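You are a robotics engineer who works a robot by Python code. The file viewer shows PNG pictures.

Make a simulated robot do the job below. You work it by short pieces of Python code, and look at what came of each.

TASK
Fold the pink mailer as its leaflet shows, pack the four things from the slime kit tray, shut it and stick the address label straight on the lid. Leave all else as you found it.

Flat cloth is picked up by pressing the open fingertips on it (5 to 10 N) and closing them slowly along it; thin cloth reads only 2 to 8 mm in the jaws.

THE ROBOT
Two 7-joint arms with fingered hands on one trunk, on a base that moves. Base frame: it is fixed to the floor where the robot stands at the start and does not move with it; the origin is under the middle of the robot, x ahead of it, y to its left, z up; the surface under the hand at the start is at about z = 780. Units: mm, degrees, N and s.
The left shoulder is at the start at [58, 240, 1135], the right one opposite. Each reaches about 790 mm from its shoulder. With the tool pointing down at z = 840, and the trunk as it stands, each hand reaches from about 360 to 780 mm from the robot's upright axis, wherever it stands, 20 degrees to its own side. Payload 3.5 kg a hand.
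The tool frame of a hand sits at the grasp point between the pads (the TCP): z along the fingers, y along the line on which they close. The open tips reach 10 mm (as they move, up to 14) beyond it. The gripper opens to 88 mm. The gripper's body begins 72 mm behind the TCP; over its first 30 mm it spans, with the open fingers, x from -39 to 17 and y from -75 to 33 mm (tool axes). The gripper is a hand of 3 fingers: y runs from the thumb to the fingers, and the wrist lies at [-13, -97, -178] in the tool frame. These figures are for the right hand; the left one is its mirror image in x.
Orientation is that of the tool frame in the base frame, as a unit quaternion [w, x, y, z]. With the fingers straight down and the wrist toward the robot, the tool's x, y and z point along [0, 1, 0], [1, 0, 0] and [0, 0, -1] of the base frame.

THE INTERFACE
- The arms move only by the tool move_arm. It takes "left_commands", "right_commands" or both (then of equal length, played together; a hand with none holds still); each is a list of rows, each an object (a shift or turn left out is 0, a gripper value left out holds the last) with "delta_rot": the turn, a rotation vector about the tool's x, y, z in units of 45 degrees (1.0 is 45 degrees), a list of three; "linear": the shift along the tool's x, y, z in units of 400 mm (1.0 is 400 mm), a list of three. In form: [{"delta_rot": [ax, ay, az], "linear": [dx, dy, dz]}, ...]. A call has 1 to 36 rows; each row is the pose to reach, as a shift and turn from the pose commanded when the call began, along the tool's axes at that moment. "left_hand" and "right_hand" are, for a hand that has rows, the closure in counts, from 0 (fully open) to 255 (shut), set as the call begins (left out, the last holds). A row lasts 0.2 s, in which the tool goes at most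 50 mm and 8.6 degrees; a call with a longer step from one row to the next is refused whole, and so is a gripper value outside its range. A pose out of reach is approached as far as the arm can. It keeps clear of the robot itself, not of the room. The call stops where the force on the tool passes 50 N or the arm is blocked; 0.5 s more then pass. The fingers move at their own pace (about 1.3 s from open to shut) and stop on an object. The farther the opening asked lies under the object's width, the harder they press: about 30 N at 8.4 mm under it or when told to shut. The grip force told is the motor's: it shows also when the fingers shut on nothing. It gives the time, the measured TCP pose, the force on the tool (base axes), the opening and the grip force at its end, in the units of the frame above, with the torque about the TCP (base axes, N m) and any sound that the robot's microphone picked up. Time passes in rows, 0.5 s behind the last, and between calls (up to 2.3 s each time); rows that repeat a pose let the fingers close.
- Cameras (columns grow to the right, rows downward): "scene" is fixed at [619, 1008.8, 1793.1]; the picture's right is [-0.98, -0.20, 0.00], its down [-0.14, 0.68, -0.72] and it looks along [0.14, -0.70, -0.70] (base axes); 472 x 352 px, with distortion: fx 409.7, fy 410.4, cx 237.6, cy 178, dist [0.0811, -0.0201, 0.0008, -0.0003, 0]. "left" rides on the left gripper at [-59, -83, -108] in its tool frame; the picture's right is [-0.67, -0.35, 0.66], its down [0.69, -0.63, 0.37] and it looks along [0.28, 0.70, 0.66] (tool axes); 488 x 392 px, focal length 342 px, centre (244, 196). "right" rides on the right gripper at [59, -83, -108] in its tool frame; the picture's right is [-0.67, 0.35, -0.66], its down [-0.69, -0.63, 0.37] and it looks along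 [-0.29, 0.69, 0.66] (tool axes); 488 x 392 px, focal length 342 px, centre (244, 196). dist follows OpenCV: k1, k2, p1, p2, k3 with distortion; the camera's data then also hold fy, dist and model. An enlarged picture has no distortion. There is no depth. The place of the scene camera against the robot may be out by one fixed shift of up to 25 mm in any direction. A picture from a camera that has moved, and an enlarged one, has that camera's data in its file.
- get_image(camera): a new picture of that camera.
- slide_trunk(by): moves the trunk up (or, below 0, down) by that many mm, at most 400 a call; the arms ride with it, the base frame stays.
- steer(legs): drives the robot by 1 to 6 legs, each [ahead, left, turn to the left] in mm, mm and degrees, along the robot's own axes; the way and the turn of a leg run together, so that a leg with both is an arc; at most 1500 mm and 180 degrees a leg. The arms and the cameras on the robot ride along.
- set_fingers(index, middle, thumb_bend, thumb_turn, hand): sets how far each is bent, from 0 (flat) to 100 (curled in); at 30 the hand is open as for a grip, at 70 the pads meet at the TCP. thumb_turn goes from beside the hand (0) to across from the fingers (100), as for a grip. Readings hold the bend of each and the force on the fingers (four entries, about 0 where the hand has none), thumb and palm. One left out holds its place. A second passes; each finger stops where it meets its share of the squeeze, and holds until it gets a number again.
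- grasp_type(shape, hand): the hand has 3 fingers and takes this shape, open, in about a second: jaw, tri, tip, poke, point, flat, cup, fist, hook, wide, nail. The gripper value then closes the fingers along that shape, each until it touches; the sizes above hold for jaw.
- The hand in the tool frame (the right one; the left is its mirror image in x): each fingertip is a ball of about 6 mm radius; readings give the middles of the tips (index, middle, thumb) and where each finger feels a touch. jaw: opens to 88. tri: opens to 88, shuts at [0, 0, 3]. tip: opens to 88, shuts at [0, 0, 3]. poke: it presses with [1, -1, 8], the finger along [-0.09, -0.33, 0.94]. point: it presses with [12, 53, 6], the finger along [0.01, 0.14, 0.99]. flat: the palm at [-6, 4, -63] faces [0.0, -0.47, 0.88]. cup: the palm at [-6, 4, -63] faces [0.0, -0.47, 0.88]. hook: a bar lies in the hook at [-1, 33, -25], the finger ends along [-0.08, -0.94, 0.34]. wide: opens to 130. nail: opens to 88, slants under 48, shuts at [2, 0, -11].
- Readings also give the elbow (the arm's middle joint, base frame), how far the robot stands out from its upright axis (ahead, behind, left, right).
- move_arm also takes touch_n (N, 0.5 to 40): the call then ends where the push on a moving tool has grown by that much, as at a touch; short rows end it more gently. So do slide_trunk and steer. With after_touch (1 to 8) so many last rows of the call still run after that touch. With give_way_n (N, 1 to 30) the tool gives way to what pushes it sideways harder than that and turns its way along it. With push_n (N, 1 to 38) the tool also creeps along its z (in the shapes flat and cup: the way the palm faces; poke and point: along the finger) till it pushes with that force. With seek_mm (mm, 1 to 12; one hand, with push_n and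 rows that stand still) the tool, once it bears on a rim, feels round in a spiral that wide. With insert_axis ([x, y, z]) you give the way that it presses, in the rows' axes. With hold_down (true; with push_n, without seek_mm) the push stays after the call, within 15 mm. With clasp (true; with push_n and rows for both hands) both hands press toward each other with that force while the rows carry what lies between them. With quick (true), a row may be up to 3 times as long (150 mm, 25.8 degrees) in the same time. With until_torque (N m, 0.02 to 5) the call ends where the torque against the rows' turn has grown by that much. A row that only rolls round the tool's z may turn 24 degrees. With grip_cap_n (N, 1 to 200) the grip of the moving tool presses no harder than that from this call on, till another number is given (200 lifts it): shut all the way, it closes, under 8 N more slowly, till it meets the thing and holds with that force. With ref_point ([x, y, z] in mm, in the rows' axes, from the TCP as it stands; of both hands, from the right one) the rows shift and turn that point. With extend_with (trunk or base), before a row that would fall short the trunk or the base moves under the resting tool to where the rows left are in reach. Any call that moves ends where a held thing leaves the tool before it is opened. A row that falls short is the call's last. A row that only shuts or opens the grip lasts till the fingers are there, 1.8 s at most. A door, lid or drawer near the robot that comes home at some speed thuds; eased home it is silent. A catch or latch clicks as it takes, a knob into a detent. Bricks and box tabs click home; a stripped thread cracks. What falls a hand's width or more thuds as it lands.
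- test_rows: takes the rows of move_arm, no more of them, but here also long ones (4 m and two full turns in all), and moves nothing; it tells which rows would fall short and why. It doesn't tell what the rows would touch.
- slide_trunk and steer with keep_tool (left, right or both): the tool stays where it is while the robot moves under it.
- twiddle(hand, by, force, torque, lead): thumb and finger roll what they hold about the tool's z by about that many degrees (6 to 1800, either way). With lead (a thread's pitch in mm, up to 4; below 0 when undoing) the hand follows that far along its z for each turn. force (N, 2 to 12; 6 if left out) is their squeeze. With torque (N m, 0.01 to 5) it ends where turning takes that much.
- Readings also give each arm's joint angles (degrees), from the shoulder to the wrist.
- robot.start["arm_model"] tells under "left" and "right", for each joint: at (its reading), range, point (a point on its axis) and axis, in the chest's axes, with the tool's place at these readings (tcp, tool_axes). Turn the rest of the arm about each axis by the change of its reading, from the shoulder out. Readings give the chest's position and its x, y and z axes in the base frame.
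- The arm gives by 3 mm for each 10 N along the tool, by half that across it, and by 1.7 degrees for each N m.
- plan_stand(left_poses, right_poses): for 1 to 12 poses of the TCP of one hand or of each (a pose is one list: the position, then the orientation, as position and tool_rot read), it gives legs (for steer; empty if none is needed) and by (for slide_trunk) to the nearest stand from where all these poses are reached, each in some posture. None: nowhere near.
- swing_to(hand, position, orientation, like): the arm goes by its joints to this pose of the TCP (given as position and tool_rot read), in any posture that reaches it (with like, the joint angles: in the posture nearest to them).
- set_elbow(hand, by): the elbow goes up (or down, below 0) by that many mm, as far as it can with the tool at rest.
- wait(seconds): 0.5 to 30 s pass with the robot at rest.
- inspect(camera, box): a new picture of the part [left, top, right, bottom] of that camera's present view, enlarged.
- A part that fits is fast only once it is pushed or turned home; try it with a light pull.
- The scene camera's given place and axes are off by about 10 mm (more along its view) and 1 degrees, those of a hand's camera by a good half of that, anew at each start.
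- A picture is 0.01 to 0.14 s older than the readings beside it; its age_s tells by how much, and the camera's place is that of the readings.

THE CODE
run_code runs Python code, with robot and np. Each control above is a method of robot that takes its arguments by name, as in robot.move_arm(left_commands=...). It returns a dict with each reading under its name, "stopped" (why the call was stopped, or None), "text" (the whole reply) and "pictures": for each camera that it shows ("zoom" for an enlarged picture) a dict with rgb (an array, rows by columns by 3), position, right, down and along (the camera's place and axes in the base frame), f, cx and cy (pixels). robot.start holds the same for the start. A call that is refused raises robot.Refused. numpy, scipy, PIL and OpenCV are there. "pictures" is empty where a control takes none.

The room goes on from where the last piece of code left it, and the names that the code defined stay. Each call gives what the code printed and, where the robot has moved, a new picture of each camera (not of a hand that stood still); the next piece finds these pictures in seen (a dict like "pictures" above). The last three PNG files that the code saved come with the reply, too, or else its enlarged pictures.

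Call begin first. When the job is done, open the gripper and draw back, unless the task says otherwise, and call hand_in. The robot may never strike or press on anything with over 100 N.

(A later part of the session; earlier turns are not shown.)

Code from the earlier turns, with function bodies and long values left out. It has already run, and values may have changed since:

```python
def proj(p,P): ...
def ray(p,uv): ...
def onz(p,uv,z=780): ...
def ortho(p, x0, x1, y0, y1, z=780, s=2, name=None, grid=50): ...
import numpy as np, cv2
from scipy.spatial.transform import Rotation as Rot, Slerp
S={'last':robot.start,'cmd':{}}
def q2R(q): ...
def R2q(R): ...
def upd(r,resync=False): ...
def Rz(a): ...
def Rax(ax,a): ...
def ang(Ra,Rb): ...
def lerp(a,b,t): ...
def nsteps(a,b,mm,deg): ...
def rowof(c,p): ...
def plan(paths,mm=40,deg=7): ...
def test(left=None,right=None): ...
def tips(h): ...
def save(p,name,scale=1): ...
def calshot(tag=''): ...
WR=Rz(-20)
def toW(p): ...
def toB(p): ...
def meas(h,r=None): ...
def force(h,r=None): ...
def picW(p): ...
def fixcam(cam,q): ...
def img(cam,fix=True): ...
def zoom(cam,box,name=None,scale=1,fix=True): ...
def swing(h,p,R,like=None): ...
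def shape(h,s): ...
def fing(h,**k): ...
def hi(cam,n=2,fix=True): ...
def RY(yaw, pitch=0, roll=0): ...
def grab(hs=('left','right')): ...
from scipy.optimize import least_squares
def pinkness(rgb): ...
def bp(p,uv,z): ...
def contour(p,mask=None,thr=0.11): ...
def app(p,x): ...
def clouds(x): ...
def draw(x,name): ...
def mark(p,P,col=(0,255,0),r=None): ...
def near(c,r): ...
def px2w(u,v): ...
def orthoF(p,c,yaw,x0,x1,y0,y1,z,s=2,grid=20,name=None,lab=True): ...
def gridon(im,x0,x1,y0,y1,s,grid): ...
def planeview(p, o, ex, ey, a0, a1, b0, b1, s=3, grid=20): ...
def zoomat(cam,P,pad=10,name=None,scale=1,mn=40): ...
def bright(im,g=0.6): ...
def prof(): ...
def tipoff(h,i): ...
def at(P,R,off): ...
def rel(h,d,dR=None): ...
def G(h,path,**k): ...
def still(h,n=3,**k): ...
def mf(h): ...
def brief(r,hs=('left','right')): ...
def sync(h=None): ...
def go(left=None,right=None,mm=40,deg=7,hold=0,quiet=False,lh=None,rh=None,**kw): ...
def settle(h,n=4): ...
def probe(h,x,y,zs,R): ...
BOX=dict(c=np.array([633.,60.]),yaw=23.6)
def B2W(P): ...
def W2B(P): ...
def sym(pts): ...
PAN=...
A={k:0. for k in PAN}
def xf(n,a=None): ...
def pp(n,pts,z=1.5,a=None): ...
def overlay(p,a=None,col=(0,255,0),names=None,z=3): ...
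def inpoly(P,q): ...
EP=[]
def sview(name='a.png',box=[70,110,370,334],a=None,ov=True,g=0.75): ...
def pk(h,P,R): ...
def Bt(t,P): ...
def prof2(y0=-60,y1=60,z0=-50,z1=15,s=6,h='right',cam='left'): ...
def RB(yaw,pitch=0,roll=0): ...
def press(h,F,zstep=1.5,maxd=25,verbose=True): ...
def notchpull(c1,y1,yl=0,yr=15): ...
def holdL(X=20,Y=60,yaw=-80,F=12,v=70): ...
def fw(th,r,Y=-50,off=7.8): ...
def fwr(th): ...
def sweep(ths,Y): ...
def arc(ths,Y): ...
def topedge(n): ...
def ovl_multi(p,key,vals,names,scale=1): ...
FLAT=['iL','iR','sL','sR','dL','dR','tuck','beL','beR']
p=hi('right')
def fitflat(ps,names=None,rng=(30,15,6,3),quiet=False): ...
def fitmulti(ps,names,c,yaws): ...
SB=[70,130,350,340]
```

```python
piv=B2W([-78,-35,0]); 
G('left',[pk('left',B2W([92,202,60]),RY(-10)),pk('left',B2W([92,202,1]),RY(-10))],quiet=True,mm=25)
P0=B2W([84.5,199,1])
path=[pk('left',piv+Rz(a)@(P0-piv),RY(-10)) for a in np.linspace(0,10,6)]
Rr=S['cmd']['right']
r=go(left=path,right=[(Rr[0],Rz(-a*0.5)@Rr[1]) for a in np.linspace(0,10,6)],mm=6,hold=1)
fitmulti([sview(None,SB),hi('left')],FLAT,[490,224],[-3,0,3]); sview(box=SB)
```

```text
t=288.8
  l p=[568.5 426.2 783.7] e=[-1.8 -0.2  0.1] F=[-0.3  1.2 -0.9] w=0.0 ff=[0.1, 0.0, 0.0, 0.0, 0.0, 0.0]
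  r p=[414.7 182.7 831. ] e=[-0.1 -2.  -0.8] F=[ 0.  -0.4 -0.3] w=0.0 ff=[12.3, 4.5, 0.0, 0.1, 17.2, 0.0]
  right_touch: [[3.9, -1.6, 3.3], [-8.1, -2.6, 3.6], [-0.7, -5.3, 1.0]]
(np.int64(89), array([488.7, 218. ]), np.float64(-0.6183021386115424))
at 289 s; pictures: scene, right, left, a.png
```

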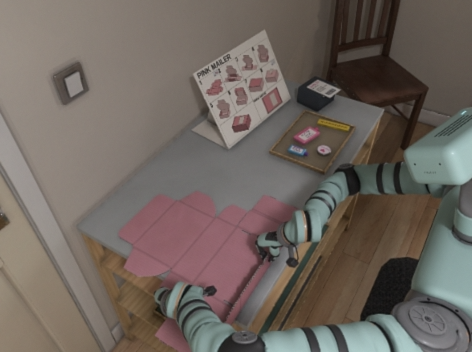

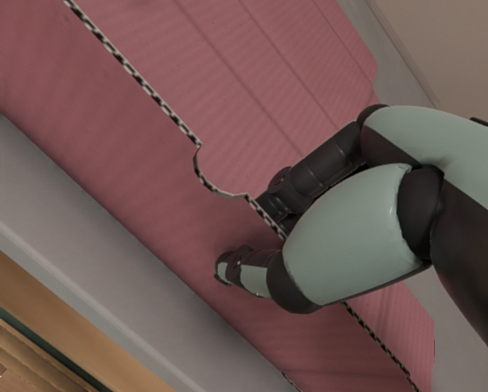

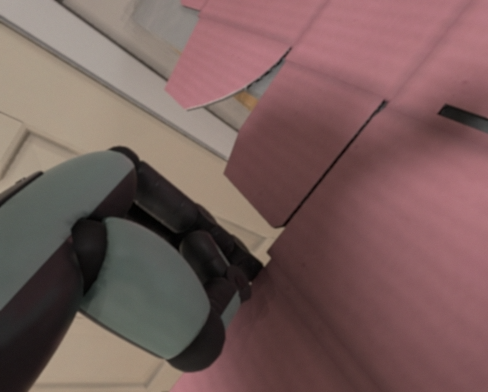

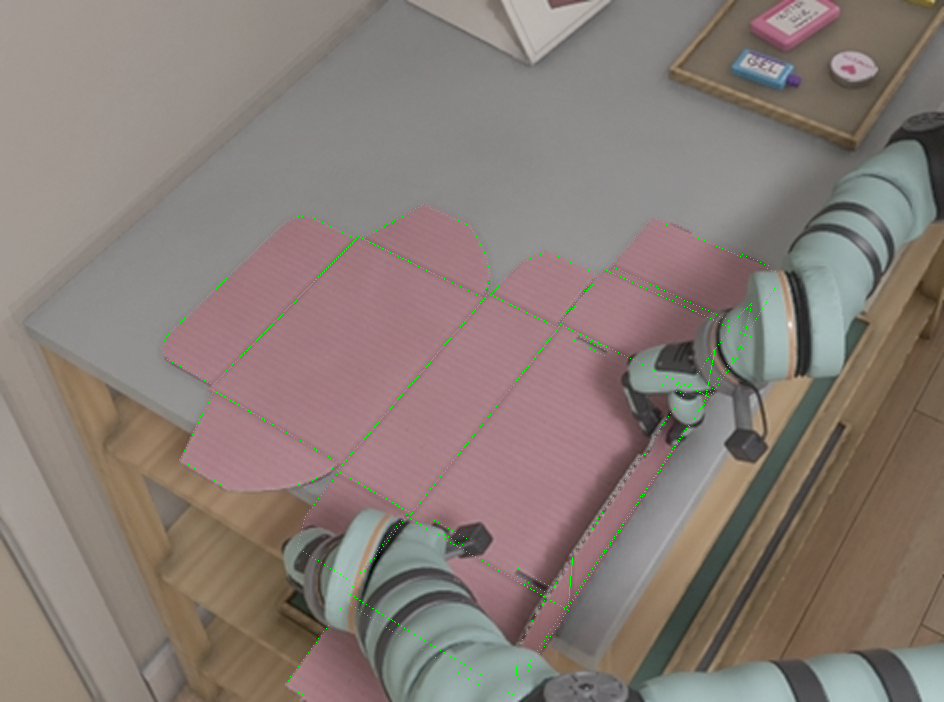

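```python
G('left',[rel('left',[8,6,0]),rel('left',[8,6,150])],quiet=True)
still('right',4,rh=120,grip_cap_n=200,quiet=True)
G('right',rel('right',[0,0,110]),quiet=True)
go(left=([470,380,960],RY(-20)),right=([420,-30,960],RY(20)),quiet=True)
r=upd(robot.steer(legs=[[95,100,0]]),True); print(toW(r['robot x, y, heading'][:2]+[0]),r['robot x, y, heading'])
AM=robot.start['arm_model']
def chest():
    r=S['last']; return toW(r['chest position']),WR.T@np.array(r['chest axes']).T
def fk(h,q,ch=None):
    m=AM[h]; o,C=ch or chest(); R=np.eye(3);t=np.zeros(3);pts=[]
    for i in range(7):
        p=np.array(m['point'][i]); pts.append(R@p+t); Ri=Rax(m['axis'][i],q[i]-m['at'][i]); t=R@(p-Ri@p)+t; R=R@Ri
    return o+C@(R@np.array(m['tcp'])+t),C@R@np.array(m['tool_axes']).T,o+np.array(pts)@C.T
for h in('left','right'):
    p,R,pts=fk(h,r[h+'_joint angles']); print(h,r[h+'_joint angles'],p-meas(h)[0],ang(R,meas(h)[1]),pts[[1,3,5]],toW(r[h+'_elbow']))
    print(((pts[4:]-p)@R))
def ik(h,pose,q0,ch=None,w=0.02,margin=4):
    rg=np.array(AM[h]['range']); q0=np.clip(q0,rg[:,0]+margin+.1,rg[:,1]-margin-.1); ch=ch or chest()
    def f(q):
        p,R,_=fk(h,q,ch); return np.r_[p-pose[0],300*Rot.from_matrix(R.T@pose[1]).as_rotvec(),w*(q-q0)]
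    s=least_squares(f,q0,bounds=(rg[:,0]+margin,rg[:,1]-margin),max_nfev=40); return s.x,np.linalg.norm(s.fun[:6])
def finger_pts(tip,x0):
    mcp=np.array([x0,32,-67.]); tip=np.array(tip,float); d=tip-mcp; L=np.hypot(d[1],d[2]); best=None
    for b in np.radians(np.arange(0,115,3)):
        v=np.array([38,0])+23.5*np.array([np.cos(b),np.sin(b)]); w_=v+15*np.array([np.cos(1.75*b),np.sin(1.75*b)])
        e=abs(np.linalg.norm(w_)-L)
        if best is None or e<best[0]: best=(e,v,w_)
    _,v,w_=best; a=np.arctan2(d[2],d[1])-np.arctan2(w_[1],w_[0]); M=np.array([[np.cos(a),-np.sin(a)],[np.sin(a),np.cos(a)]])
    P=[mcp]+[mcp+np.r_[d[0]*f,M@u] for f,u in((0.5,np.array([38,0])),(0.8,v))]+[tip]; return P
def caps(a,b,ra,rb,step=6):
    n=max(2,int(np.linalg.norm(np.array(b)-np.array(a))/step)+1); t=np.linspace(0,1,n)[:,None]
    return np.c_[np.array(a)*(1-t)+np.array(b)*t,ra*(1-t)+rb*t]
def handmodel(h,tp=None):
    tp=np.array(S['last'][h+'_fingertips'] if tp is None else tp,float); sg=1 if h=='right' else -1; tp=tp*[sg,1,1]; parts={}
    for nm,i,x0 in(('index',0,8),('middle',1,-10)):
        P=finger_pts(tp[i],x0); parts[nm]=np.vstack([caps(P[0],P[1],8.5,7.5),caps(P[1],P[2],7,7),caps(P[2],P[3],6.5,6,4)[:-2]]); parts[nm+'tip']=np.r_[tp[i],6][None]
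    c=np.array([8,-18,-83.]); d=tp[2]-c; L=np.linalg.norm(d); u=d/L; out=np.array([0,-1,0.])-u*(-u[1]); out/=np.linalg.norm(out)+1e-9
    hgt=np.sqrt(max(0,89**2-L**2))*0.42
    m1=c+u*L*0.45+out*hgt*0.9; m2=c+u*L*0.86+out*hgt*0.75
    parts['thumb']=np.vstack([caps(c,c+(m1-c)*0.75,13,14),caps(m1,m2,9,7.5),caps(m2,tp[2],7,6.3,4)[:-2]]); parts['thumbtip']=np.r_[tp[2],6.3][None]
    parts['palm']=np.vstack([caps([x_,-45,-98],[x_,26,-69],14,11) for x_ in(-13,6)])
    parts['wrist']=np.vstack([caps([-13,-64,-124],[-13,-97,-178],37,42,15)])
    parts['cam']=np.vstack([caps([20,-72,-122],[60,-90,-117],9,9),[[63,-93,-118,23]]])
    return {k:v*[sg,1,1,1] for k,v in parts.items()}
def world(parts,pose): return {k:np.c_[v[:,:3]@pose[1].T+pose[0],v[:,3]] for k,v in parts.items()}
def dpanel(n,Pw,a=None):
    R,t=xf(n,a); Q=(W2B(Pw)-t)@R; poly=np.array(PAN[n][3],np.float32)
    d2=np.array([max(0,-cv2.pointPolygonTest(poly,(float(q[0]),float(q[1])),True)) for q in Q])
    return np.hypot(d2,np.maximum(0,np.abs(Q[:,2]-1.5)-1.5))
def clear(parts,pose,a=None,thr=8,other=None):
    Wp=world(parts,pose); out=[]
    for k,v in Wp.items():
        for n in PAN:
            d=(dpanel(n,v[:,:3],a)-v[:,3]).min()
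            if d<thr: out.append('%s/%s %.0f'%(k,n,d))
        q=v[:,:3]; d=(np.linalg.norm(np.maximum(0,np.c_[372-q[:,0],q[:,1]-355,q[:,2]-780]),axis=1)-v[:,3]).min()
        if d<thr: out.append('%s/TABLE %.0f'%(k,d))
        if other:
            for k2,w_ in other.items():
                d=(np.linalg.norm(q[:,None]-w_[None,:,:3],axis=2)-v[:,3:4]-w_[None,:,3]).min()
                if d<thr+10: out.append('%s/OTHER %s %.0f'%(k,k2,d))
    return out
# check hand model against the scene picture
p=zoom('scene',[100,120,380,330]); im=bright(p['rgb'],0.75); im=cv2.resize(im,None,fx=2,fy=2); q=dict(p)
for k in('f','cx','cy'): q[k]*=2
for h in('left','right'):
    for v in world(handmodel(h),meas(h)).values():
        for s_,uv in zip(v[::2],proj(q,v[::2,:3])): cv2.circle(im,(int(uv[0]),int(uv[1])),int(s_[3]*q['f']/((s_[:3]-q['position'])@q['along'])),(255,255,0),1)
save(im,'a.png')
```

```text
[ 33.1 217.2   0. ] [330.4, 535.8, -20.5]
left [129.0, 91.5, -115.7, 118.6, 98.5, -49.1, 50.0] [-1.6  0.1  4.2] 0.12744846992557965 [[ 138.1  446.3 1097.4]
 [ 260.   698.7 1211.3]
 [ 476.2  522.1 1143.4]] [ 258.   699.8 1208.1]
[[  91.4 -266.6 -230.3]
 [  12.6  -96.9 -177.8]
 [  12.7  -63.7 -133.9]]
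right [61.3, 49.0, -21.2, 129.6, 102.9, -129.9, 92.4] [-2.3  0.1  3.6] 0.186737348265981 [[ 131.7  -21.8 1076.2]
 [ 353.9 -196.7  968.8]
 [ 424.    23.8 1139.1]] [ 353.7 -198.8  970.7]
[[-147.4 -175.9  -62.2]
 [ -12.7  -96.9 -177.8]
 [ -12.7  -63.8 -133.9]]
at 298 s; pictures: scene, right, left, a.png
```

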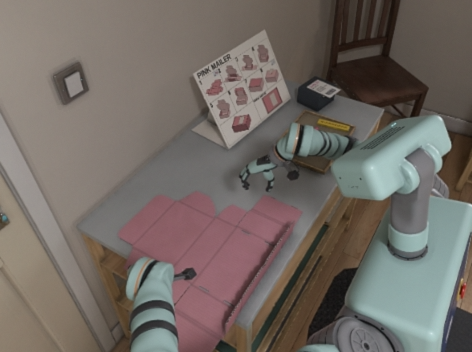

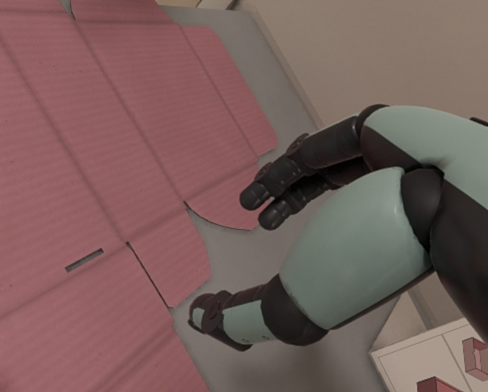

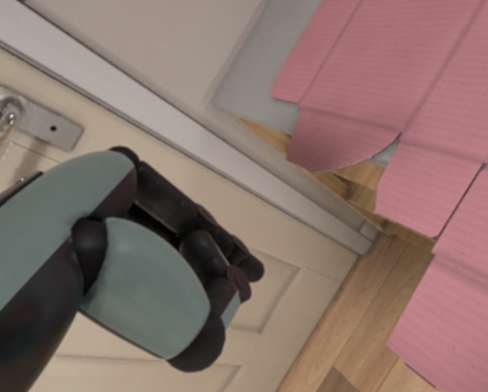

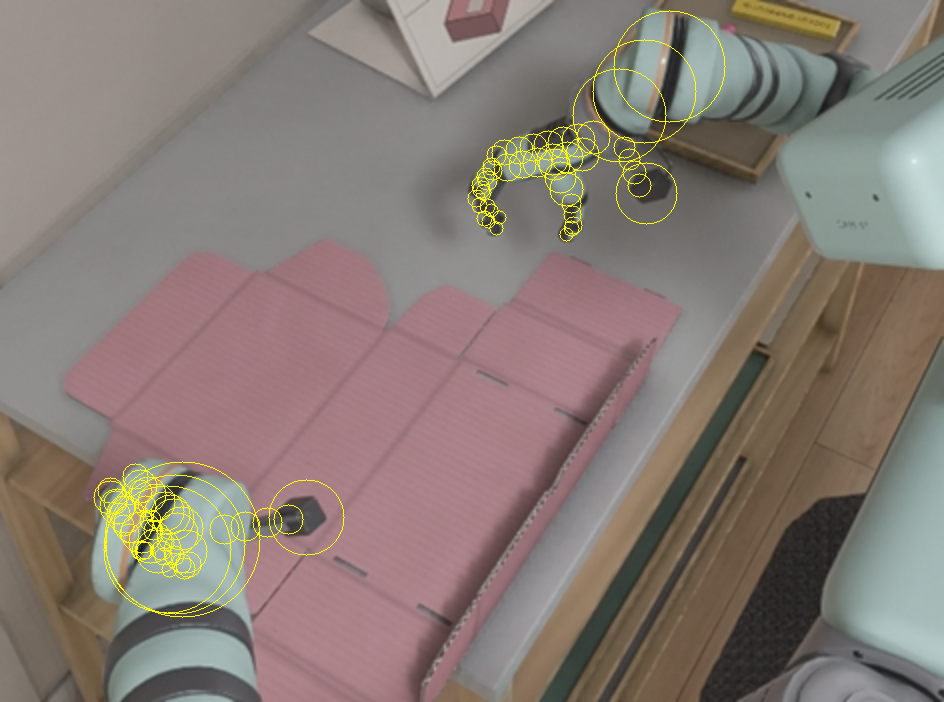

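```python
fitflat([sview(None,SB),hi('left'),hi('right')],names=FLAT,rng=(6,3))
G('left',rel('left',[0,0,5]),quiet=True)
shape('left','jaw'); fing('left',index=50,middle=50); still('left',4,quiet=True); print(S['last']['left_fingertips'],S['last']['left_bend'])
HL=handmodel('left'); FT=np.mean(S['last']['left_fingertips'][:2],0)
def Rback(roll,pit=-90): return Rz(BOX['yaw'])@Rax([0,-1,0],roll)@RY(90,pit)
def bw(th,r,Y,off=7.5,lid=0):
    a=dict(A);a['back']=th;a['lid']=lid; return pp('lid',[(77+r,Y)],1.5-off,a)[0]
def Pback(th,Y=112,r=122,lid=None):
    lid=min(6,th*0.4) if lid is None else lid
    return at(bw(th,r,Y,lid=lid),Rback(min(th,60)+max(0,th-60)*0.45),FT)
rs=np.random.RandomState(0); sols=[]
for k in range(25):
    q0=np.array([60,60,-30,90,0,0,0])+rs.uniform(-1,1,7)*[40,30,60,30,160,160,170]
    q,e=ik('left',Pback(0,150),q0)
    if e<2: sols.append(q)
for q in sols:
    qq=q; es=[]
    for th in range(10,131,15): qq,e=ik('left',Pback(th),qq); es.append(e)
    print(q.round(0),fk('left',q)[2][3].round(0),'->',qq.round(0),round(max(es),1))
for th in [0,15,30,60,90,110,125]:
    a=dict(A);a['back']=th;a['lid']=min(6,th*0.4); print(th,clear(HL,Pback(th,150 if th==0 else 112),a))
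```

```text
fit [487.4 216.8] -0.01 275 0.56
[[-4.9, 39.4, 4.8], [8.9, 29.0, 3.9], [-0.5, -49.6, 1.0]] [36.0, 49.0, 36.0, 97.0]
[  74.   42.  -64.   38.  -69.   86. -122.] [401. 568. 987.] -> [  24.   73.  -48.  126. -104.  -22. -103.] 0.0
[  66.   34.  -27.   37.  132. -100.  120.] [392. 551. 949.] -> [  1.  20.   1. 125. 104. -52.  42.] 0.0
[  66.   17.   27.   37.   92. -125.  128.] [395. 492. 926.] -> [  10.  -19.   28.  126.  105. -104.   54.] 0.0
[  83.   44.  -93.   38.  -39.   81. -128.] [ 412.  564. 1017.] -> [   4.   47.  -16.  125.  -72.   19. -168.] 0.0
[  83.   44.  -93.   38.  -39.   81. -128.] [ 411.  565. 1017.] -> [   4.   47.  -16.  125.  -72.   19. -168.] 0.0
[  87.   43. -106.   38. -160.  -80.   93.] [ 417.  558. 1030.] -> [  12.   62.  -30.  126. -160.   -9.  -59.] 0.0
[  66.   33.  -23.   37. -114.  102. -123.] [391. 547. 945.] -> [   1.   21.   -0.  125. -103.   50. -165.] 0.0
[  96.   37. -143.   38. -122.  -84.   83.] [ 431.  527. 1053.] -> [  76.   78. -112.  127.  -75.  -58. -103.] 0.0
[  79.   44.  -79.   38.  -53.   83. -125.] [ 406.  568. 1002.] -> [   4.   47.  -16.  125.  -72.   19. -168.] 0.0
[  67.   36.  -33.   37. -102.   98. -121.] [393. 555. 955.] -> [   1.   30.   -5.  125.  -95.   40. -163.] 0.0
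[  71.   11.   53.   38.  151.  134. -153.] [403. 463. 935.] -> [  29.  -19.   12.  140.  160.  128. -168.] 174.2
[ 70.  40. -48.  38. 149. -92. 113.] [396. 564. 970.] -> [  2.  38. -10. 125. 109. -29.  32.] 0.0
[ 67.  36. -34.  38. 138. -97. 118.] [393. 556. 955.] -> [  1.  26.  -3. 125. 105. -44.  39.] 0.0
[  82.   44.  -89.   38.  -43.   81. -127.] [ 410.  566. 1013.] -> [   4.   47.  -16.  125.  -72.   19. -168.] 0.0
[  82.   44.  -88.   38.  -44.   81. -127.] [ 410.  566. 1012.] -> [   4.   47.  -16.  125.  -72.   19. -168.] 0.0
[  81.   44.  -85.   38.  -47.   82. -126.] [ 408.  567. 1009.] -> [   4.   47.  -16.  125.  -72.   19. -168.] 0.0
[  91.   42. -121.   38.  -11.   80. -137.] [ 423.  548. 1041.] -> [   4.   47.  -16.  125.  -72.   19. -168.] 0.0
[  64.   27.   -4.   37.  115. -111.  125.] [390. 529. 933.] -> [  3.  -1.  13. 125. 103. -78.  48.] 0.0
[  88.   43. -108.   38. -159.  -80.   93.] [ 417.  557. 1031.] -> [  12.   62.  -30.  126. -160.   -9.  -59.] 0.0
0 ['indextip/dL 5', 'indextip/TABLE 5', 'middle/dL 1', 'middletip/dL -5', 'middletip/TABLE 6']
15 ['index/dL 2', 'indextip/lid 7', 'indextip/dL 6', 'middle/dL 0', 'middletip/lid -1', 'middletip/dL -6', 'palm/dL 3']
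30 ['index/dL 2', 'indextip/lid 7', 'indextip/dL 6', 'middle/dL 0', 'middletip/lid -1', 'middletip/dL -6', 'palm/dL 3']
60 ['index/dL 2', 'indextip/lid 7', 'indextip/dL 6', 'middle/dL 0', 'middletip/lid -1', 'middletip/dL -6', 'palm/dL 3']
90 ['index/dL 4', 'indextip/dL 7', 'middle/lid 8', 'middle/dL -2', 'middletip/lid -1', 'middletip/dL -6', 'palm/dL 2']
110 ['index/dL 6', 'middle/lid 8', 'middle/dL -3', 'middletip/lid -1', 'middletip/dL -6', 'palm/dL 2']
125 ['index/dL 7', 'middle/lid 7', 'middle/dL -4', 'middletip/lid -1', 'middletip/dL -6', 'palm/dL 2']
at 303 s; pictures: scene, left, 439_zoom.png, 440_zoom.png, 441_zoom.png
```

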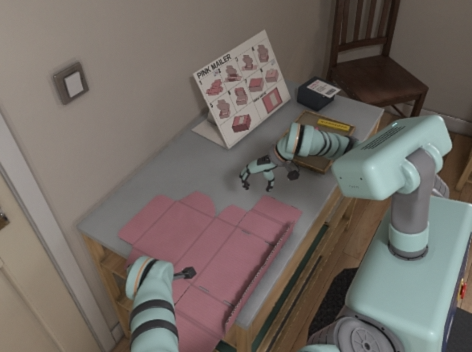

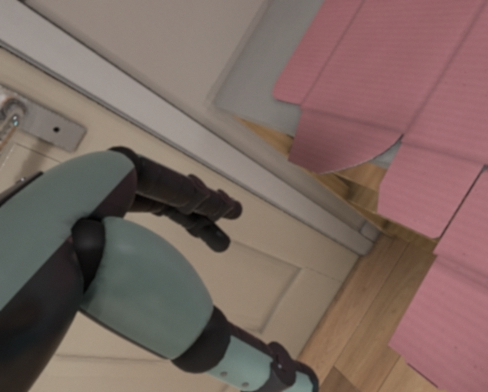

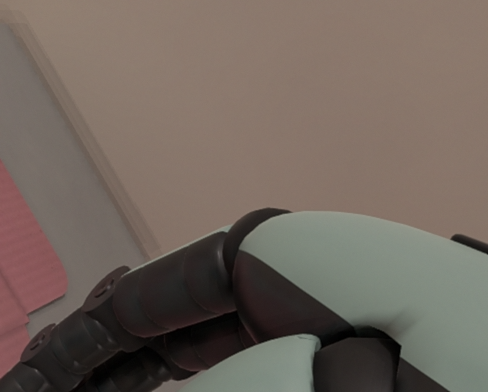

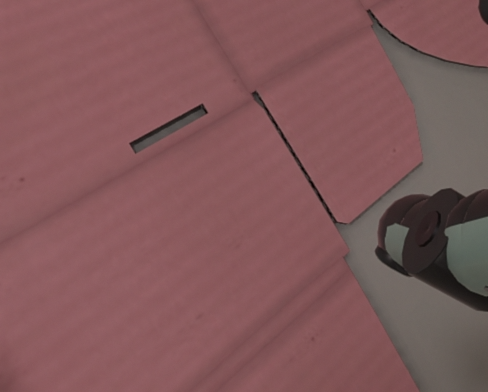

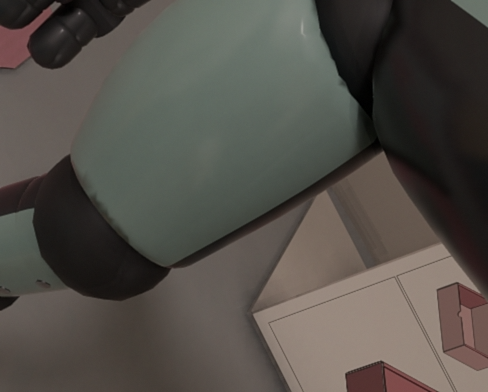

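```python
still('left',5,lh=135,quiet=True); fing('left',thumb_bend=25); still('left',3,quiet=True); print(S['last']['left_fingertips'],S['last']['left_bend'])
HL=handmodel('left'); FT=np.mean(S['last']['left_fingertips'][:2],0)
def simpath(h,path,show=True):
    out=plan({h:path},40,8)[h]; q=np.array(S['last'][h+'_joint angles']); worst=0; low=9999
    for i,p in enumerate(out):
        q2,e=ik(h,p,q); worst=max(worst,e); el=fk(h,q2)[2][3]; low=min(low,el[2])
        if show and (i%4==0 or e>2 or i==len(out)-1): print(i,q2.round(0),round(e,1),el.round(0))
        q=q2
    return worst,low
def testpath(h,path):
    out=plan({h:path},100,20)[h]; out=out if len(out)<=36 else path
    r=robot.test_rows(**{h+'_commands':[rowof(S['cmd'][h],p) for p in out]}); t=r['text'].split('\n')[0]; print(t); return 'every row is in reach' in t
pre=(np.array([620,470,930.]),Rback(0))
path=[([540,470,960],RY(-10)),pre]
print(simpath('left',path)); testpath('left',path+[at(B2W([205,200,-12]),Rback(0),FT)])
```

```text
[[-4.6, 25.6, 4.2], [8.9, 27.3, 2.9], [4.2, -52.9, -0.1]] [51.0, 51.0, 37.0, 100.0]
0 [ 130.   92. -116.  122.   93.  -53.   62.] 0.0 [ 257.  700. 1212.]
4 [ 129.   87. -117.  113.  113.  -58.   73.] 0.0 [ 277.  687. 1216.]
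8 [ 122.   82. -116.   96.  143.  -64.   74.] 0.0 [ 306.  675. 1204.]
12 [ 99.  79. -93.  82. 160. -79.  90.] 0.0 [ 325.  681. 1146.]
16 [ 67.  70. -48.  72. 160. -95. 122.] 0.0 [ 325.  687. 1045.]
17 [ 62.  68. -42.  70. 160. -96. 128.] 0.0 [ 322.  685. 1026.]
(np.float64(0.010068439286004349), np.float64(1025.9301591067065))
left hand would fall short: row 10 (row 10: the arm is stretched; short by 4.0 mm and 0.0 degrees; the last pose is in reach with the trunk moved by -100.0 mm; with extend_with the robot looks for a place from which the rows are in reach)
at 307 s; pictures: scene, left
```

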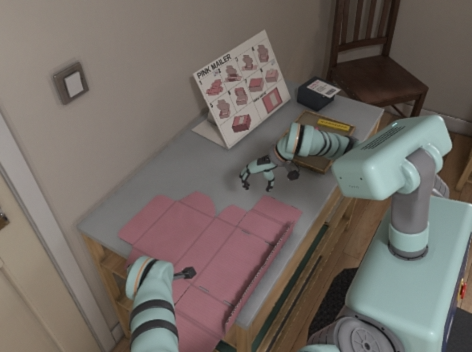

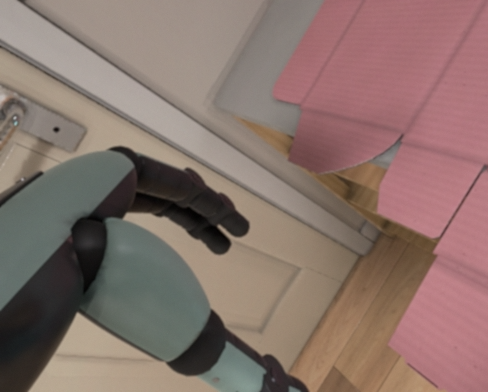

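```python
r=upd(robot.slide_trunk(by=-25,keep_tool='both'),True)
def Pback(th,Y=116,r=122,lid=None):
    lid=min(6,max(0,th)*0.4) if lid is None else lid
    return at(bw(th,r,Y,lid=lid),Rback(12+th*0.6),FT)
pre=(np.array([620,470,930.]),Rback(12))
path=[([540,470,960],RY(-10)),pre]
ok=testpath('left',path+[at(B2W([203,200,-12]),Rback(12),FT)]+[Pback(t) for t in (20,50,80,110,130)])
if ok: G('left',path,hold=1)
print(S['last']['left_joint angles'])
def holdR(X=15,Y=-45,yaw=80,F=22,v=40,pit=1,z0=110):
    G('right',(B2W([X,Y-10,z0]),RB(yaw,pit)),quiet=True)
    if S['last']['right_shape']!='jaw': shape('right','jaw')
    G('right',(B2W([X,Y,16]),RB(yaw,pit)),rh=v,hold=3,quiet=True,mm=25); press('right',F)
holdR()
HR=handmodel('right')
for th in [60,80,90,100]:
    a=dict(A);a['back']=th;a['lid']=7; print(th,[c for c in clear(HR,S['cmd']['right'],a,thr=25) if 'base' not in c and 'TABLE' not in c])
```

```text
every row is in reach
t=312.4
  l p=[620.1 471.3 927.9] e=[ 0.   0.6 -1. ] F=[-0.2  0.3 -0.5] w=64.9 ff=[0.0, 0.0, 0.1, 0.0, 0.0, 0.0]
[70.5, 82.0, -54.8, 83.3, 164.9, -77.7, 110.8]
  [right off target by 72.5 mm 0.2 deg]
t=316.4
  r p=[502.5 161.9 867.8] e=[0. 0. 0.] F=[ 1.1  0.4 -0.3] w=72.1 ff=[0.0, 0.1, 0.0, 0.0, 0.0, 0.0]
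  the right forearm leant on something, up to 27 N: 
  stops so far: 1
  stopped in row 3 (right hand): the arm was blocked (forearm on something outside); the commanded pose is now the measured one
  [right off target by 3.9 mm 0.2 deg]
t=319.4
  r p=[502.6 164.3 866.3] e=[0. 0. 0.] F=[ 1.  -0.6  0.3] w=72.1 ff=[0.0, 0.0, 0.1, 0.0, 0.0, 0.0]
  the right forearm leant on something, up to 56 N: 
  hardest press of base, trunk or arm so far: 55 N
  stops so far: 2
  stopped in row 2 (right hand): the arm was blocked (forearm on something outside); the commanded pose is now the measured one
  [right off target by 2.7 mm 0.3 deg]
t=321.9
  r p=[505.6 160.7 865.7] e=[0. 0. 0.] F=[ 0.   0.8 -0.2] w=72.1 ff=[0.0, 0.0, 0.1, 0.1, 0.0, 0.0]
  the right forearm leant on something, up to 52 N: 
  hardest press of base, trunk or arm so far: 55 N
  stops so far: 3
  stopped in row 3 (right hand): the arm was blocked (forearm on something outside); the commanded pose is now the measured one
press right [ 19.5 -55.6  69.2] [-0.  -0.2 -0.3] [0.0, 0.1, 0.1, 0.1, 0.0, 0.1]
60 []
80 []
90 ['palm/lid 21', 'wrist/lid 8', 'wrist/tuck 15', 'wrist/dR 4']
100 ['index/lid 18', 'middle/back 18', 'middle/lid 1', 'middletip/back 21', 'middletip/lid 22', 'thumb/lid 18', 'palm/lid -4', 'palm/dR -2', 'wrist/lid -20', 'wrist/tuck -6', 'wrist/dR -33']
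at 330 s; hardest press of base, trunk or arm so far: 55 N; pictures: scene, right, left
```

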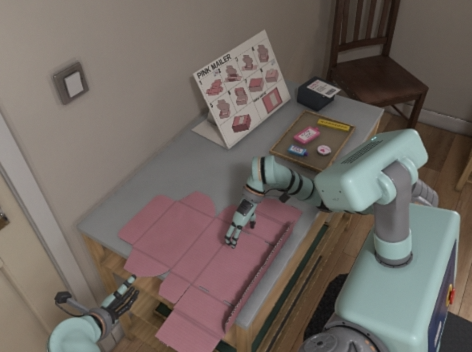

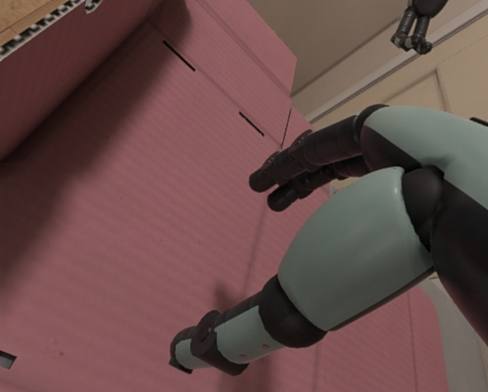

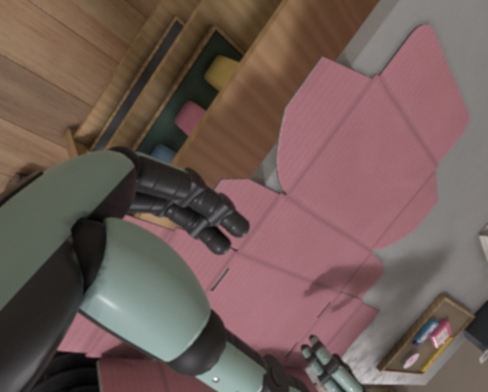

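```python
r=S['last']; print(r['right_joint angles'],toW(r['right_elbow']),fk('right',r['right_joint angles'])[2])
class Halt(Exception): pass
_go=go
def go(*a,ok_stop=False,**k):
    r=_go(*a,**k); t=r['text']
    if 'leant on' in t or 'blocked' in t or 'out of reach' in t or (r['stopped'] and not ok_stop and 'touch_n' not in k): raise Halt(str(r['stopped'])+' | '+' '.join(l for l in t.split('\n') if 'reach' in l or 'leant' in l))
    return r
r=upd(robot.set_elbow(hand='right',by=120)); sync('right'); print(brief(r,['right']),r['right_joint angles'],toW(r['right_elbow']))
sview('a.png',box=[150,60,472,300],ov=False)
```

```text
[55.1, 27.0, -17.7, 115.3, 107.8, -121.2, 24.1] [ 360.1 -108.5  841.1] [[ 126.7   44.  1034. ]
 [ 144.2  -21.  1037.4]
 [ 202.   -51.3  975. ]
 [ 358.2 -107.5  841.9]
 [ 420.5  -55.2  892.9]
 [ 497.8   61.2 1028. ]
 [ 504.4   94.3  984.7]]
t=330.8
  r p=[507.2 161.5 849.6] e=[0. 0. 0.] F=[-0.1 -0.3  0.1] w=72.1 ff=[0.0, 0.1, 0.1, 0.1, 0.1, 0.0]
  the right forearm leant on something, up to 15 N: 
  hardest press of base, trunk or arm so far: 55 N
  stops so far: 3 [71.6, 53.2, -46.2, 116.4, 105.9, -79.1, 13.5] [ 377.7 -193.2  961.6]
at 331 s; hardest press of base, trunk or arm so far: 55 N; pictures: scene, a.png
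```

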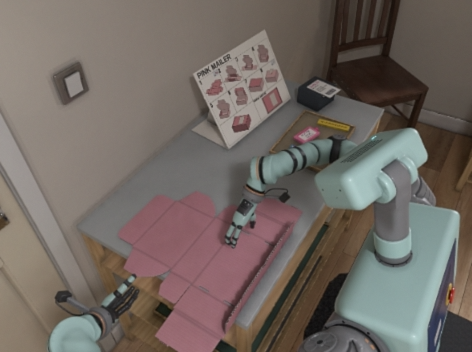

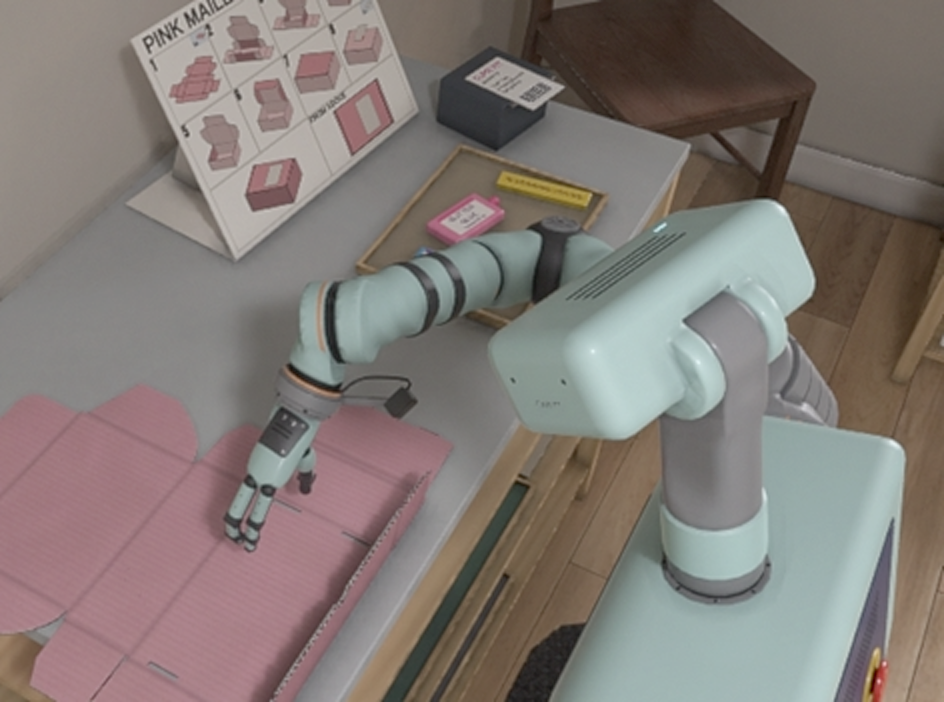

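```python
WRIST={'left':np.array([13,-97,-178.]),'right':np.array([-13,-97,-178.])}
def elbow(h): return toW(S['last'][h+'_elbow'])
def guard(h,zmin=935,zto=1000):
    e=elbow(h)
    if e[2]<zmin and e[0]>230 and e[1]<480:
        r=upd(robot.set_elbow(hand=h,by=float(zto-e[2]))); print('  [elbow %s raised %.0f -> %.0f]'%(h,e[2],elbow(h)[2]))
        if elbow(h)[2]<905: raise Halt('elbow low')
def go(left=None,right=None,mm=40,deg=7,hold=0,quiet=False,lh=None,rh=None,ok_stop=False,**kw):
    paths={}
    for h,p in (('left',left),('right',right)):
        if p is not None: paths[h]=[p] if isinstance(p,tuple) else p
    out=plan(paths,mm,deg); hs=list(out)
    for h in hs: out[h]+=[out[h][-1]]*hold
    N=len(out[hs[0]]); i=0
    wr=lambda h,p:p[0]+p[1]@WRIST[h]
    while i<N:
        for h in hs: guard(h)
        j=i+1
        while j<N and j-i<36 and all(np.linalg.norm(wr(h,out[h][j])-wr(h,S['cmd'][h]))<max(60,(elbow(h)[2]-875)*1.0) for h in hs): j+=1
        while j<N and j-i<36 and all(np.linalg.norm(out[h][j][0]-out[h][j-1][0])<1e-6 and ang(out[h][j][1],out[h][j-1][1])<1e-3 for h in hs): j+=1
        a=dict(kw); moved={}
        for h in hs:
            a[h+'_commands']=[rowof(S['cmd'][h],p) for p in out[h][i:j]]
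            moved[h]=max(np.linalg.norm(p[0]-S['cmd'][h][0]) for p in out[h][i:j])>1
        if lh is not None: a['left_hand']=lh
        if rh is not None: a['right_hand']=rh
        r=upd(robot.move_arm(**a)); bad=False
        for h in hs:
            tgt=out[h][j-1]; m=meas(h); e=np.linalg.norm(m[0]-tgt[0]); ea=ang(m[1],tgt[1])
            F=np.linalg.norm(mf(h)); soft='push_n' in kw or 'give_way_n' in kw
            if r['stopped'] or soft or e>7+0.35*F or ea>4:
                S['cmd'][h]=m; S['P'][h]=2.5; bad=bad or bool(r['stopped']) or not soft
                if not quiet or bad: print('  [%s off target by %.1f mm %.1f deg]'%(h,e,ea))
            elif F<1.8 and moved[h]:
                P=S['P'][h]+0.01; K=P/(P+1.4); S['P'][h]=P*(1-K); S['cmd'][h]=lerp(tgt,m,K)
            else: S['cmd'][h]=tgt
        t=r['text']
        if 'leant on' in t or 'out of reach' in t or (bad and not ok_stop and 'touch_n' not in kw):
            print(brief(r,hs)); raise Halt(str(r['stopped']))
        if bad: break
        i=j
    if not quiet or bad: print(brief(r,hs))
    return r
print(S['last']['robot x, y, heading'])
r=upd(robot.set_elbow(hand='right',by=60)); print(elbow('right'))
G('right',(B2W([5,-45,40]),RB(70,1)),quiet=True,mm=20); print(elbow('right'))
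G('right',(B2W([5,-45,16]),RB(70,1)),hold=2,quiet=True,mm=15); print(elbow('right'))
press('right',22); print(elbow('right'))
fitflat([sview(None,SB),hi('left')],names=FLAT,rng=(6,3)); sview(box=SB)
```

```text
[330.2, 535.8, -20.5]
[ 384.6 -204.1 1016.9]
[ 384.6 -205.1 1001.4]
[ 382.5 -199.4  985.7]
press right [  4.1 -45.7   1.6] [ 0.9 -2.8 22.7] [0.0, 10.8, 0.0, 0.0, 11.9, 0.0]
[ 380.5 -199.8  983.8]
fit [488.  218.3] -0.24 265 0.64
at 339 s; hardest press of base, trunk or arm so far: 55 N; pictures: scene, right, a.png
```

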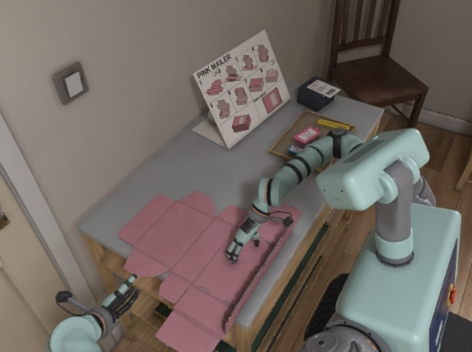

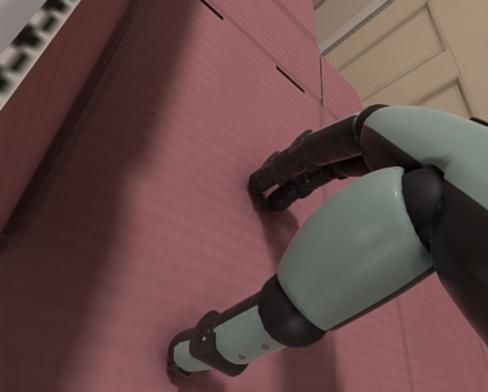

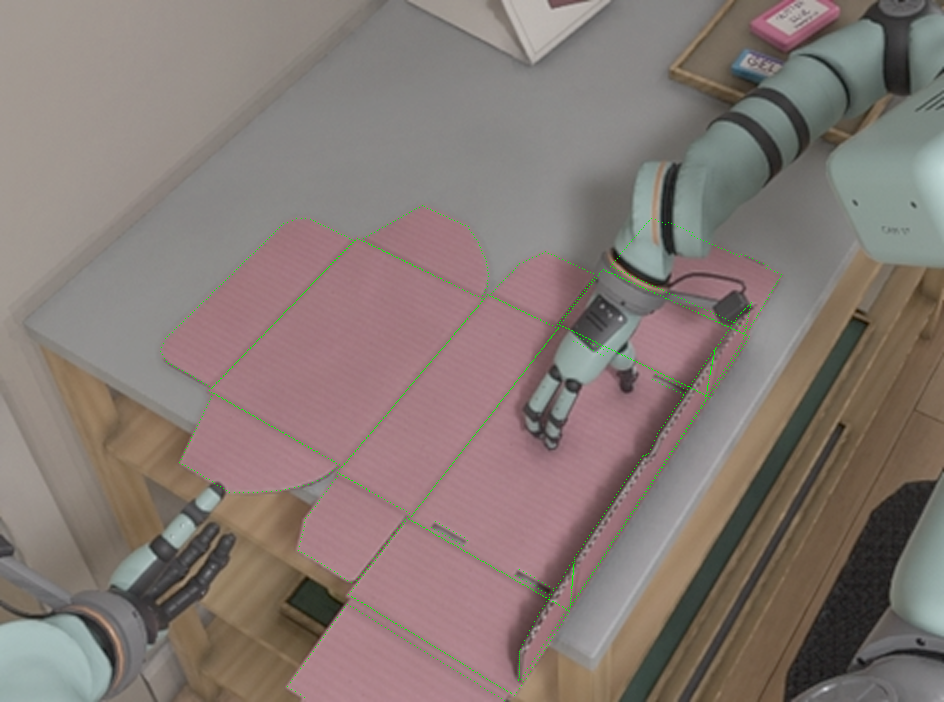

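```python
HR=handmodel('right')
for th in [90,100,105]:
    a=dict(A);a['back']=th;a['lid']=7; print(th,[c for c in clear(HR,S['cmd']['right'],a,thr=15) if 'base' not in c and 'TABLE' not in c])
G('left',[at(B2W([203,215,40]),Rback(12),FT),at(B2W([203,205,-14]),Rback(12),FT)],quiet=True,mm=25)
G('left',at(B2W([201,153,-13]),Rback(12),FT),hold=1,mm=15)
for th,Y in [(0,153),(5,153),(9,150),(13,135),(17,120),(23,116),(30,116)]:
    r=G('left',Pback(th,Y,lid=0 if th<15 else 3),hold=1,quiet=True,mm=8); print(th,r['left_finger forces'],mf('left'),mf('right'))
A['back']=26;A['lid']=6; sview(box=SB)
```

```text
90 []
100 ['wrist/lid 14', 'wrist/dR 5']
105 ['wrist/lid 1', 'wrist/dR -13']
t=343.4
  l p=[685.3 375.6 790.9] e=[-0.7  1.2 -1.8] F=[-0.  -0.9 -0.4] w=64.9 ff=[0.0, 0.1, 0.0, 0.0, 0.0, 0.0]
  right_touch: [None, [-8.0, 44.7, 10.2], [2.5, -48.5, 8.0]]
  hardest press of base, trunk or arm so far: 55 N
  stops so far: 3
0 [0.2, 0.0, 0.1, 0.1, 0.0, 0.1] [-0.1 -0.1  0.3] [-1.1 -5.2 22.2]
5 [1.1, 0.1, 0.1, 0.1, 0.1, 0.1] [-0.1  0.4 -0.7] [ 1.  -2.9 22.5]
9 [1.3, 0.0, 0.0, 0.1, 0.0, 0.0] [ 0.5  0.8 -0.9] [ 0.4 -3.8 21.5]
13 [1.9, 0.0, 0.0, 0.0, 0.0, 0.0] [ 1.   1.7 -2.3] [-0.7 -2.9 22.8]
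17 [1.5, 1.2, 0.0, 0.1, 0.1, 0.0] [ 1.3  1.1 -2.5] [-0.3 -3.4 22.6]
23 [1.4, 1.7, 0.0, 0.1, 0.1, 0.0] [ 1.6  2.  -3.1] [ 0.1 -3.1 21.5]
30 [1.1, 2.1, 0.1, 0.0, 0.0, 0.0] [ 0.8  1.9 -3. ] [-0.  -4.4 23. ]
at 350 s; hardest press of base, trunk or arm so far: 55 N; pictures: scene, left, a.png
```

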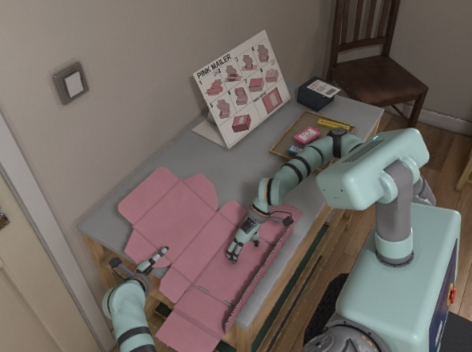

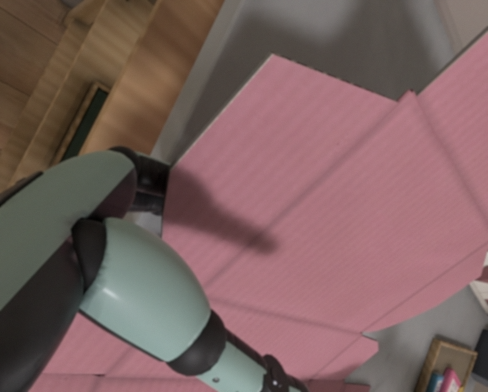

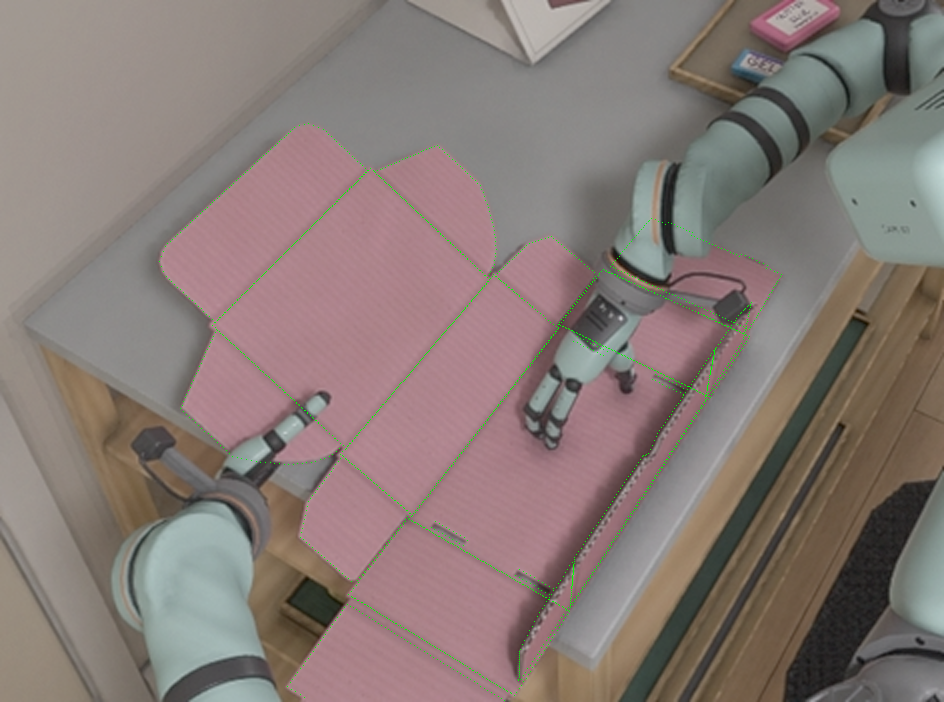

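```python
r=G('left',[Pback(t) for t in range(40,90,5)],hold=1,mm=12); 
A['back']=81;A['lid']=8; sview('a.png',box=SB)
def minclear(parts,pose,a,skip=(),names=None):
    Wp=world(parts,pose); best=(1e9,'')
    for k,v in Wp.items():
        for n in (names or PAN):
            if (k,n) in skip: continue
            d=(dpanel(n,v[:,:3],a)-v[:,3]).min()
            if d<best[0]: best=(d,k+'/'+n)
    return best
a=dict(A);a['back']=128;a['lid']=10;a['front']=86
res=[]
for X in(-45,-35,-20):
  for Y in (-60,-40):
    for yaw in(55,70,85):
        for roll in(-30,-20,-10,0):
            R=RB(yaw,0,roll); pose=(B2W([X,Y,11]),R)
            res.append((minclear(HR,pose,a,names=['lid','tuck','dR','back','beR','front','feR']),X,Y,yaw,roll))
res.sort(reverse=True); [print(x_) for x_ in res[:8]]
print(RB(80,0,20)[:,2])
```

```text
t=353.7
  l p=[556.1 338.1 917.1] e=[-0.3  0.4 -0.1] F=[ 1.3 -0.1 -1.2] w=65.1 ff=[0.0, 2.0, 0.1, 0.0, 0.0, 0.1]
  left_touch: [None, [11.0, 25.5, 4.0], None]
  right_touch: [None, [-8.1, 44.3, 9.1], [3.3, -49.4, 7.7]]
  hardest press of base, trunk or arm so far: 55 N
  stops so far: 3
((np.float64(-11.598510994944512), 'palm/front'), -45, -40, 55, -30)
((np.float64(-11.598510994944526), 'palm/front'), -45, -60, 55, -30)
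((np.float64(-11.657636258884985), 'wrist/tuck'), -20, -40, 55, -30)
((np.float64(-11.657636258885013), 'wrist/tuck'), -20, -60, 55, -30)
((np.float64(-11.724499851038633), 'wrist/tuck'), -20, -60, 70, -30)
((np.float64(-12.064674078811201), 'thumb/front'), -45, -40, 70, -30)
((np.float64(-12.064674078811272), 'thumb/front'), -45, -60, 70, -30)
((np.float64(-12.824424137782934), 'palm/lid'), -20, -60, 85, 0)
[-0.3  0.1 -0.9]
at 354 s; hardest press of base, trunk or arm so far: 55 N; pictures: scene, left, a.png
```

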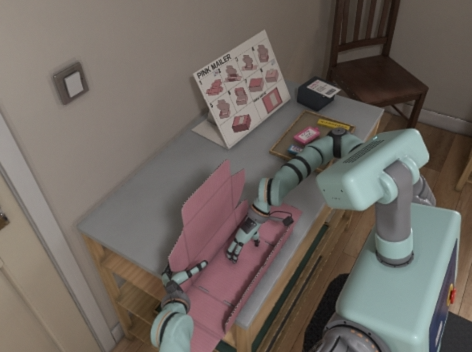

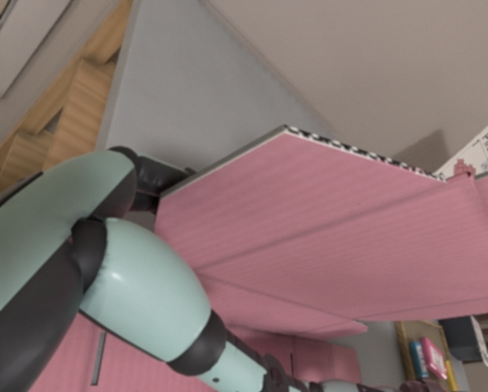

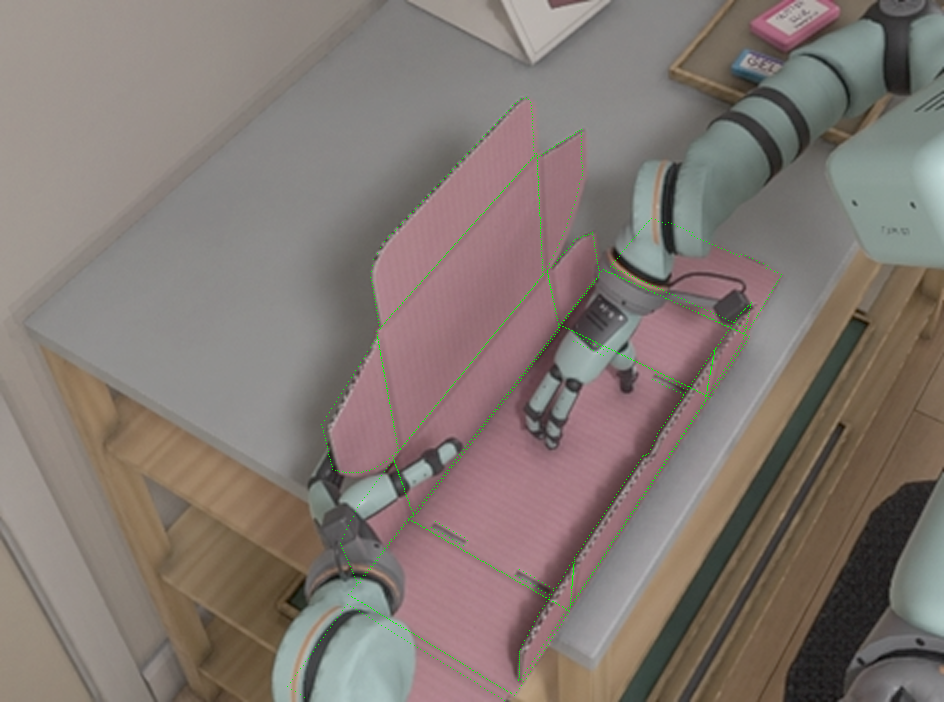

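```python
r=G('left',[Pback(t) for t in (90,96)],hold=1,mm=12,quiet=True); print(r['left_finger forces'])
for t in (85,75,66,58,50):
    r=G('left',Pback(t,lid=2),hold=1,mm=12,quiet=True); print(t,r['left_finger forces'])
G('right',rel('right',[0,0,30]),quiet=True,mm=10)
still('right',3,rh=0,quiet=True); HR=handmodel('right')
res=[]
for X in(-45,-35,-25):
  for Y in (-185,-200,-215):
    for yaw in(75,85,95):
            pose=(B2W([X,Y,11]),RB(yaw,1))
            res.append((minclear(HR,pose,a,names=['lid','tuck','dR','back','beR','front','feR']),X,Y,yaw))
res.sort(reverse=True); [print(x_) for x_ in res[:8]]
A['back']=60;A['lid']=1; sview('a.png',box=SB)
```

```text
[0.0, 1.9, 0.0, 0.1, 0.1, 0.0]
85 [0.0, 1.1, 0.0, 0.1, 0.0, 0.0]
75 [0.1, 0.8, 0.0, 0.0, 0.0, 0.1]
66 [0.0, 0.5, 0.0, 0.1, 0.1, 0.0]
58 [0.0, 0.4, 0.1, 0.0, 0.0, 0.0]
50 [0.1, 0.0, 0.0, 0.1, 0.0, 0.0]
((np.float64(20.46890377466748), 'palm/dR'), -45, -215, 75)
((np.float64(19.815483938097493), 'palm/dR'), -45, -215, 85)
((np.float64(18.72443660617967), 'middle/dR'), -35, -215, 75)
((np.float64(17.540590418526225), 'palm/dR'), -35, -215, 85)
((np.float64(17.21358007547517), 'palm/dR'), -25, -215, 75)
((np.float64(16.98451247101001), 'palm/dR'), -35, -215, 95)
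((np.float64(16.354042467972036), 'middle/dR'), -25, -215, 85)
((np.float64(15.470691668441727), 'palm/dR'), -25, -215, 95)
at 368 s; hardest press of base, trunk or arm so far: 55 N; pictures: scene, right, left, a.png
```

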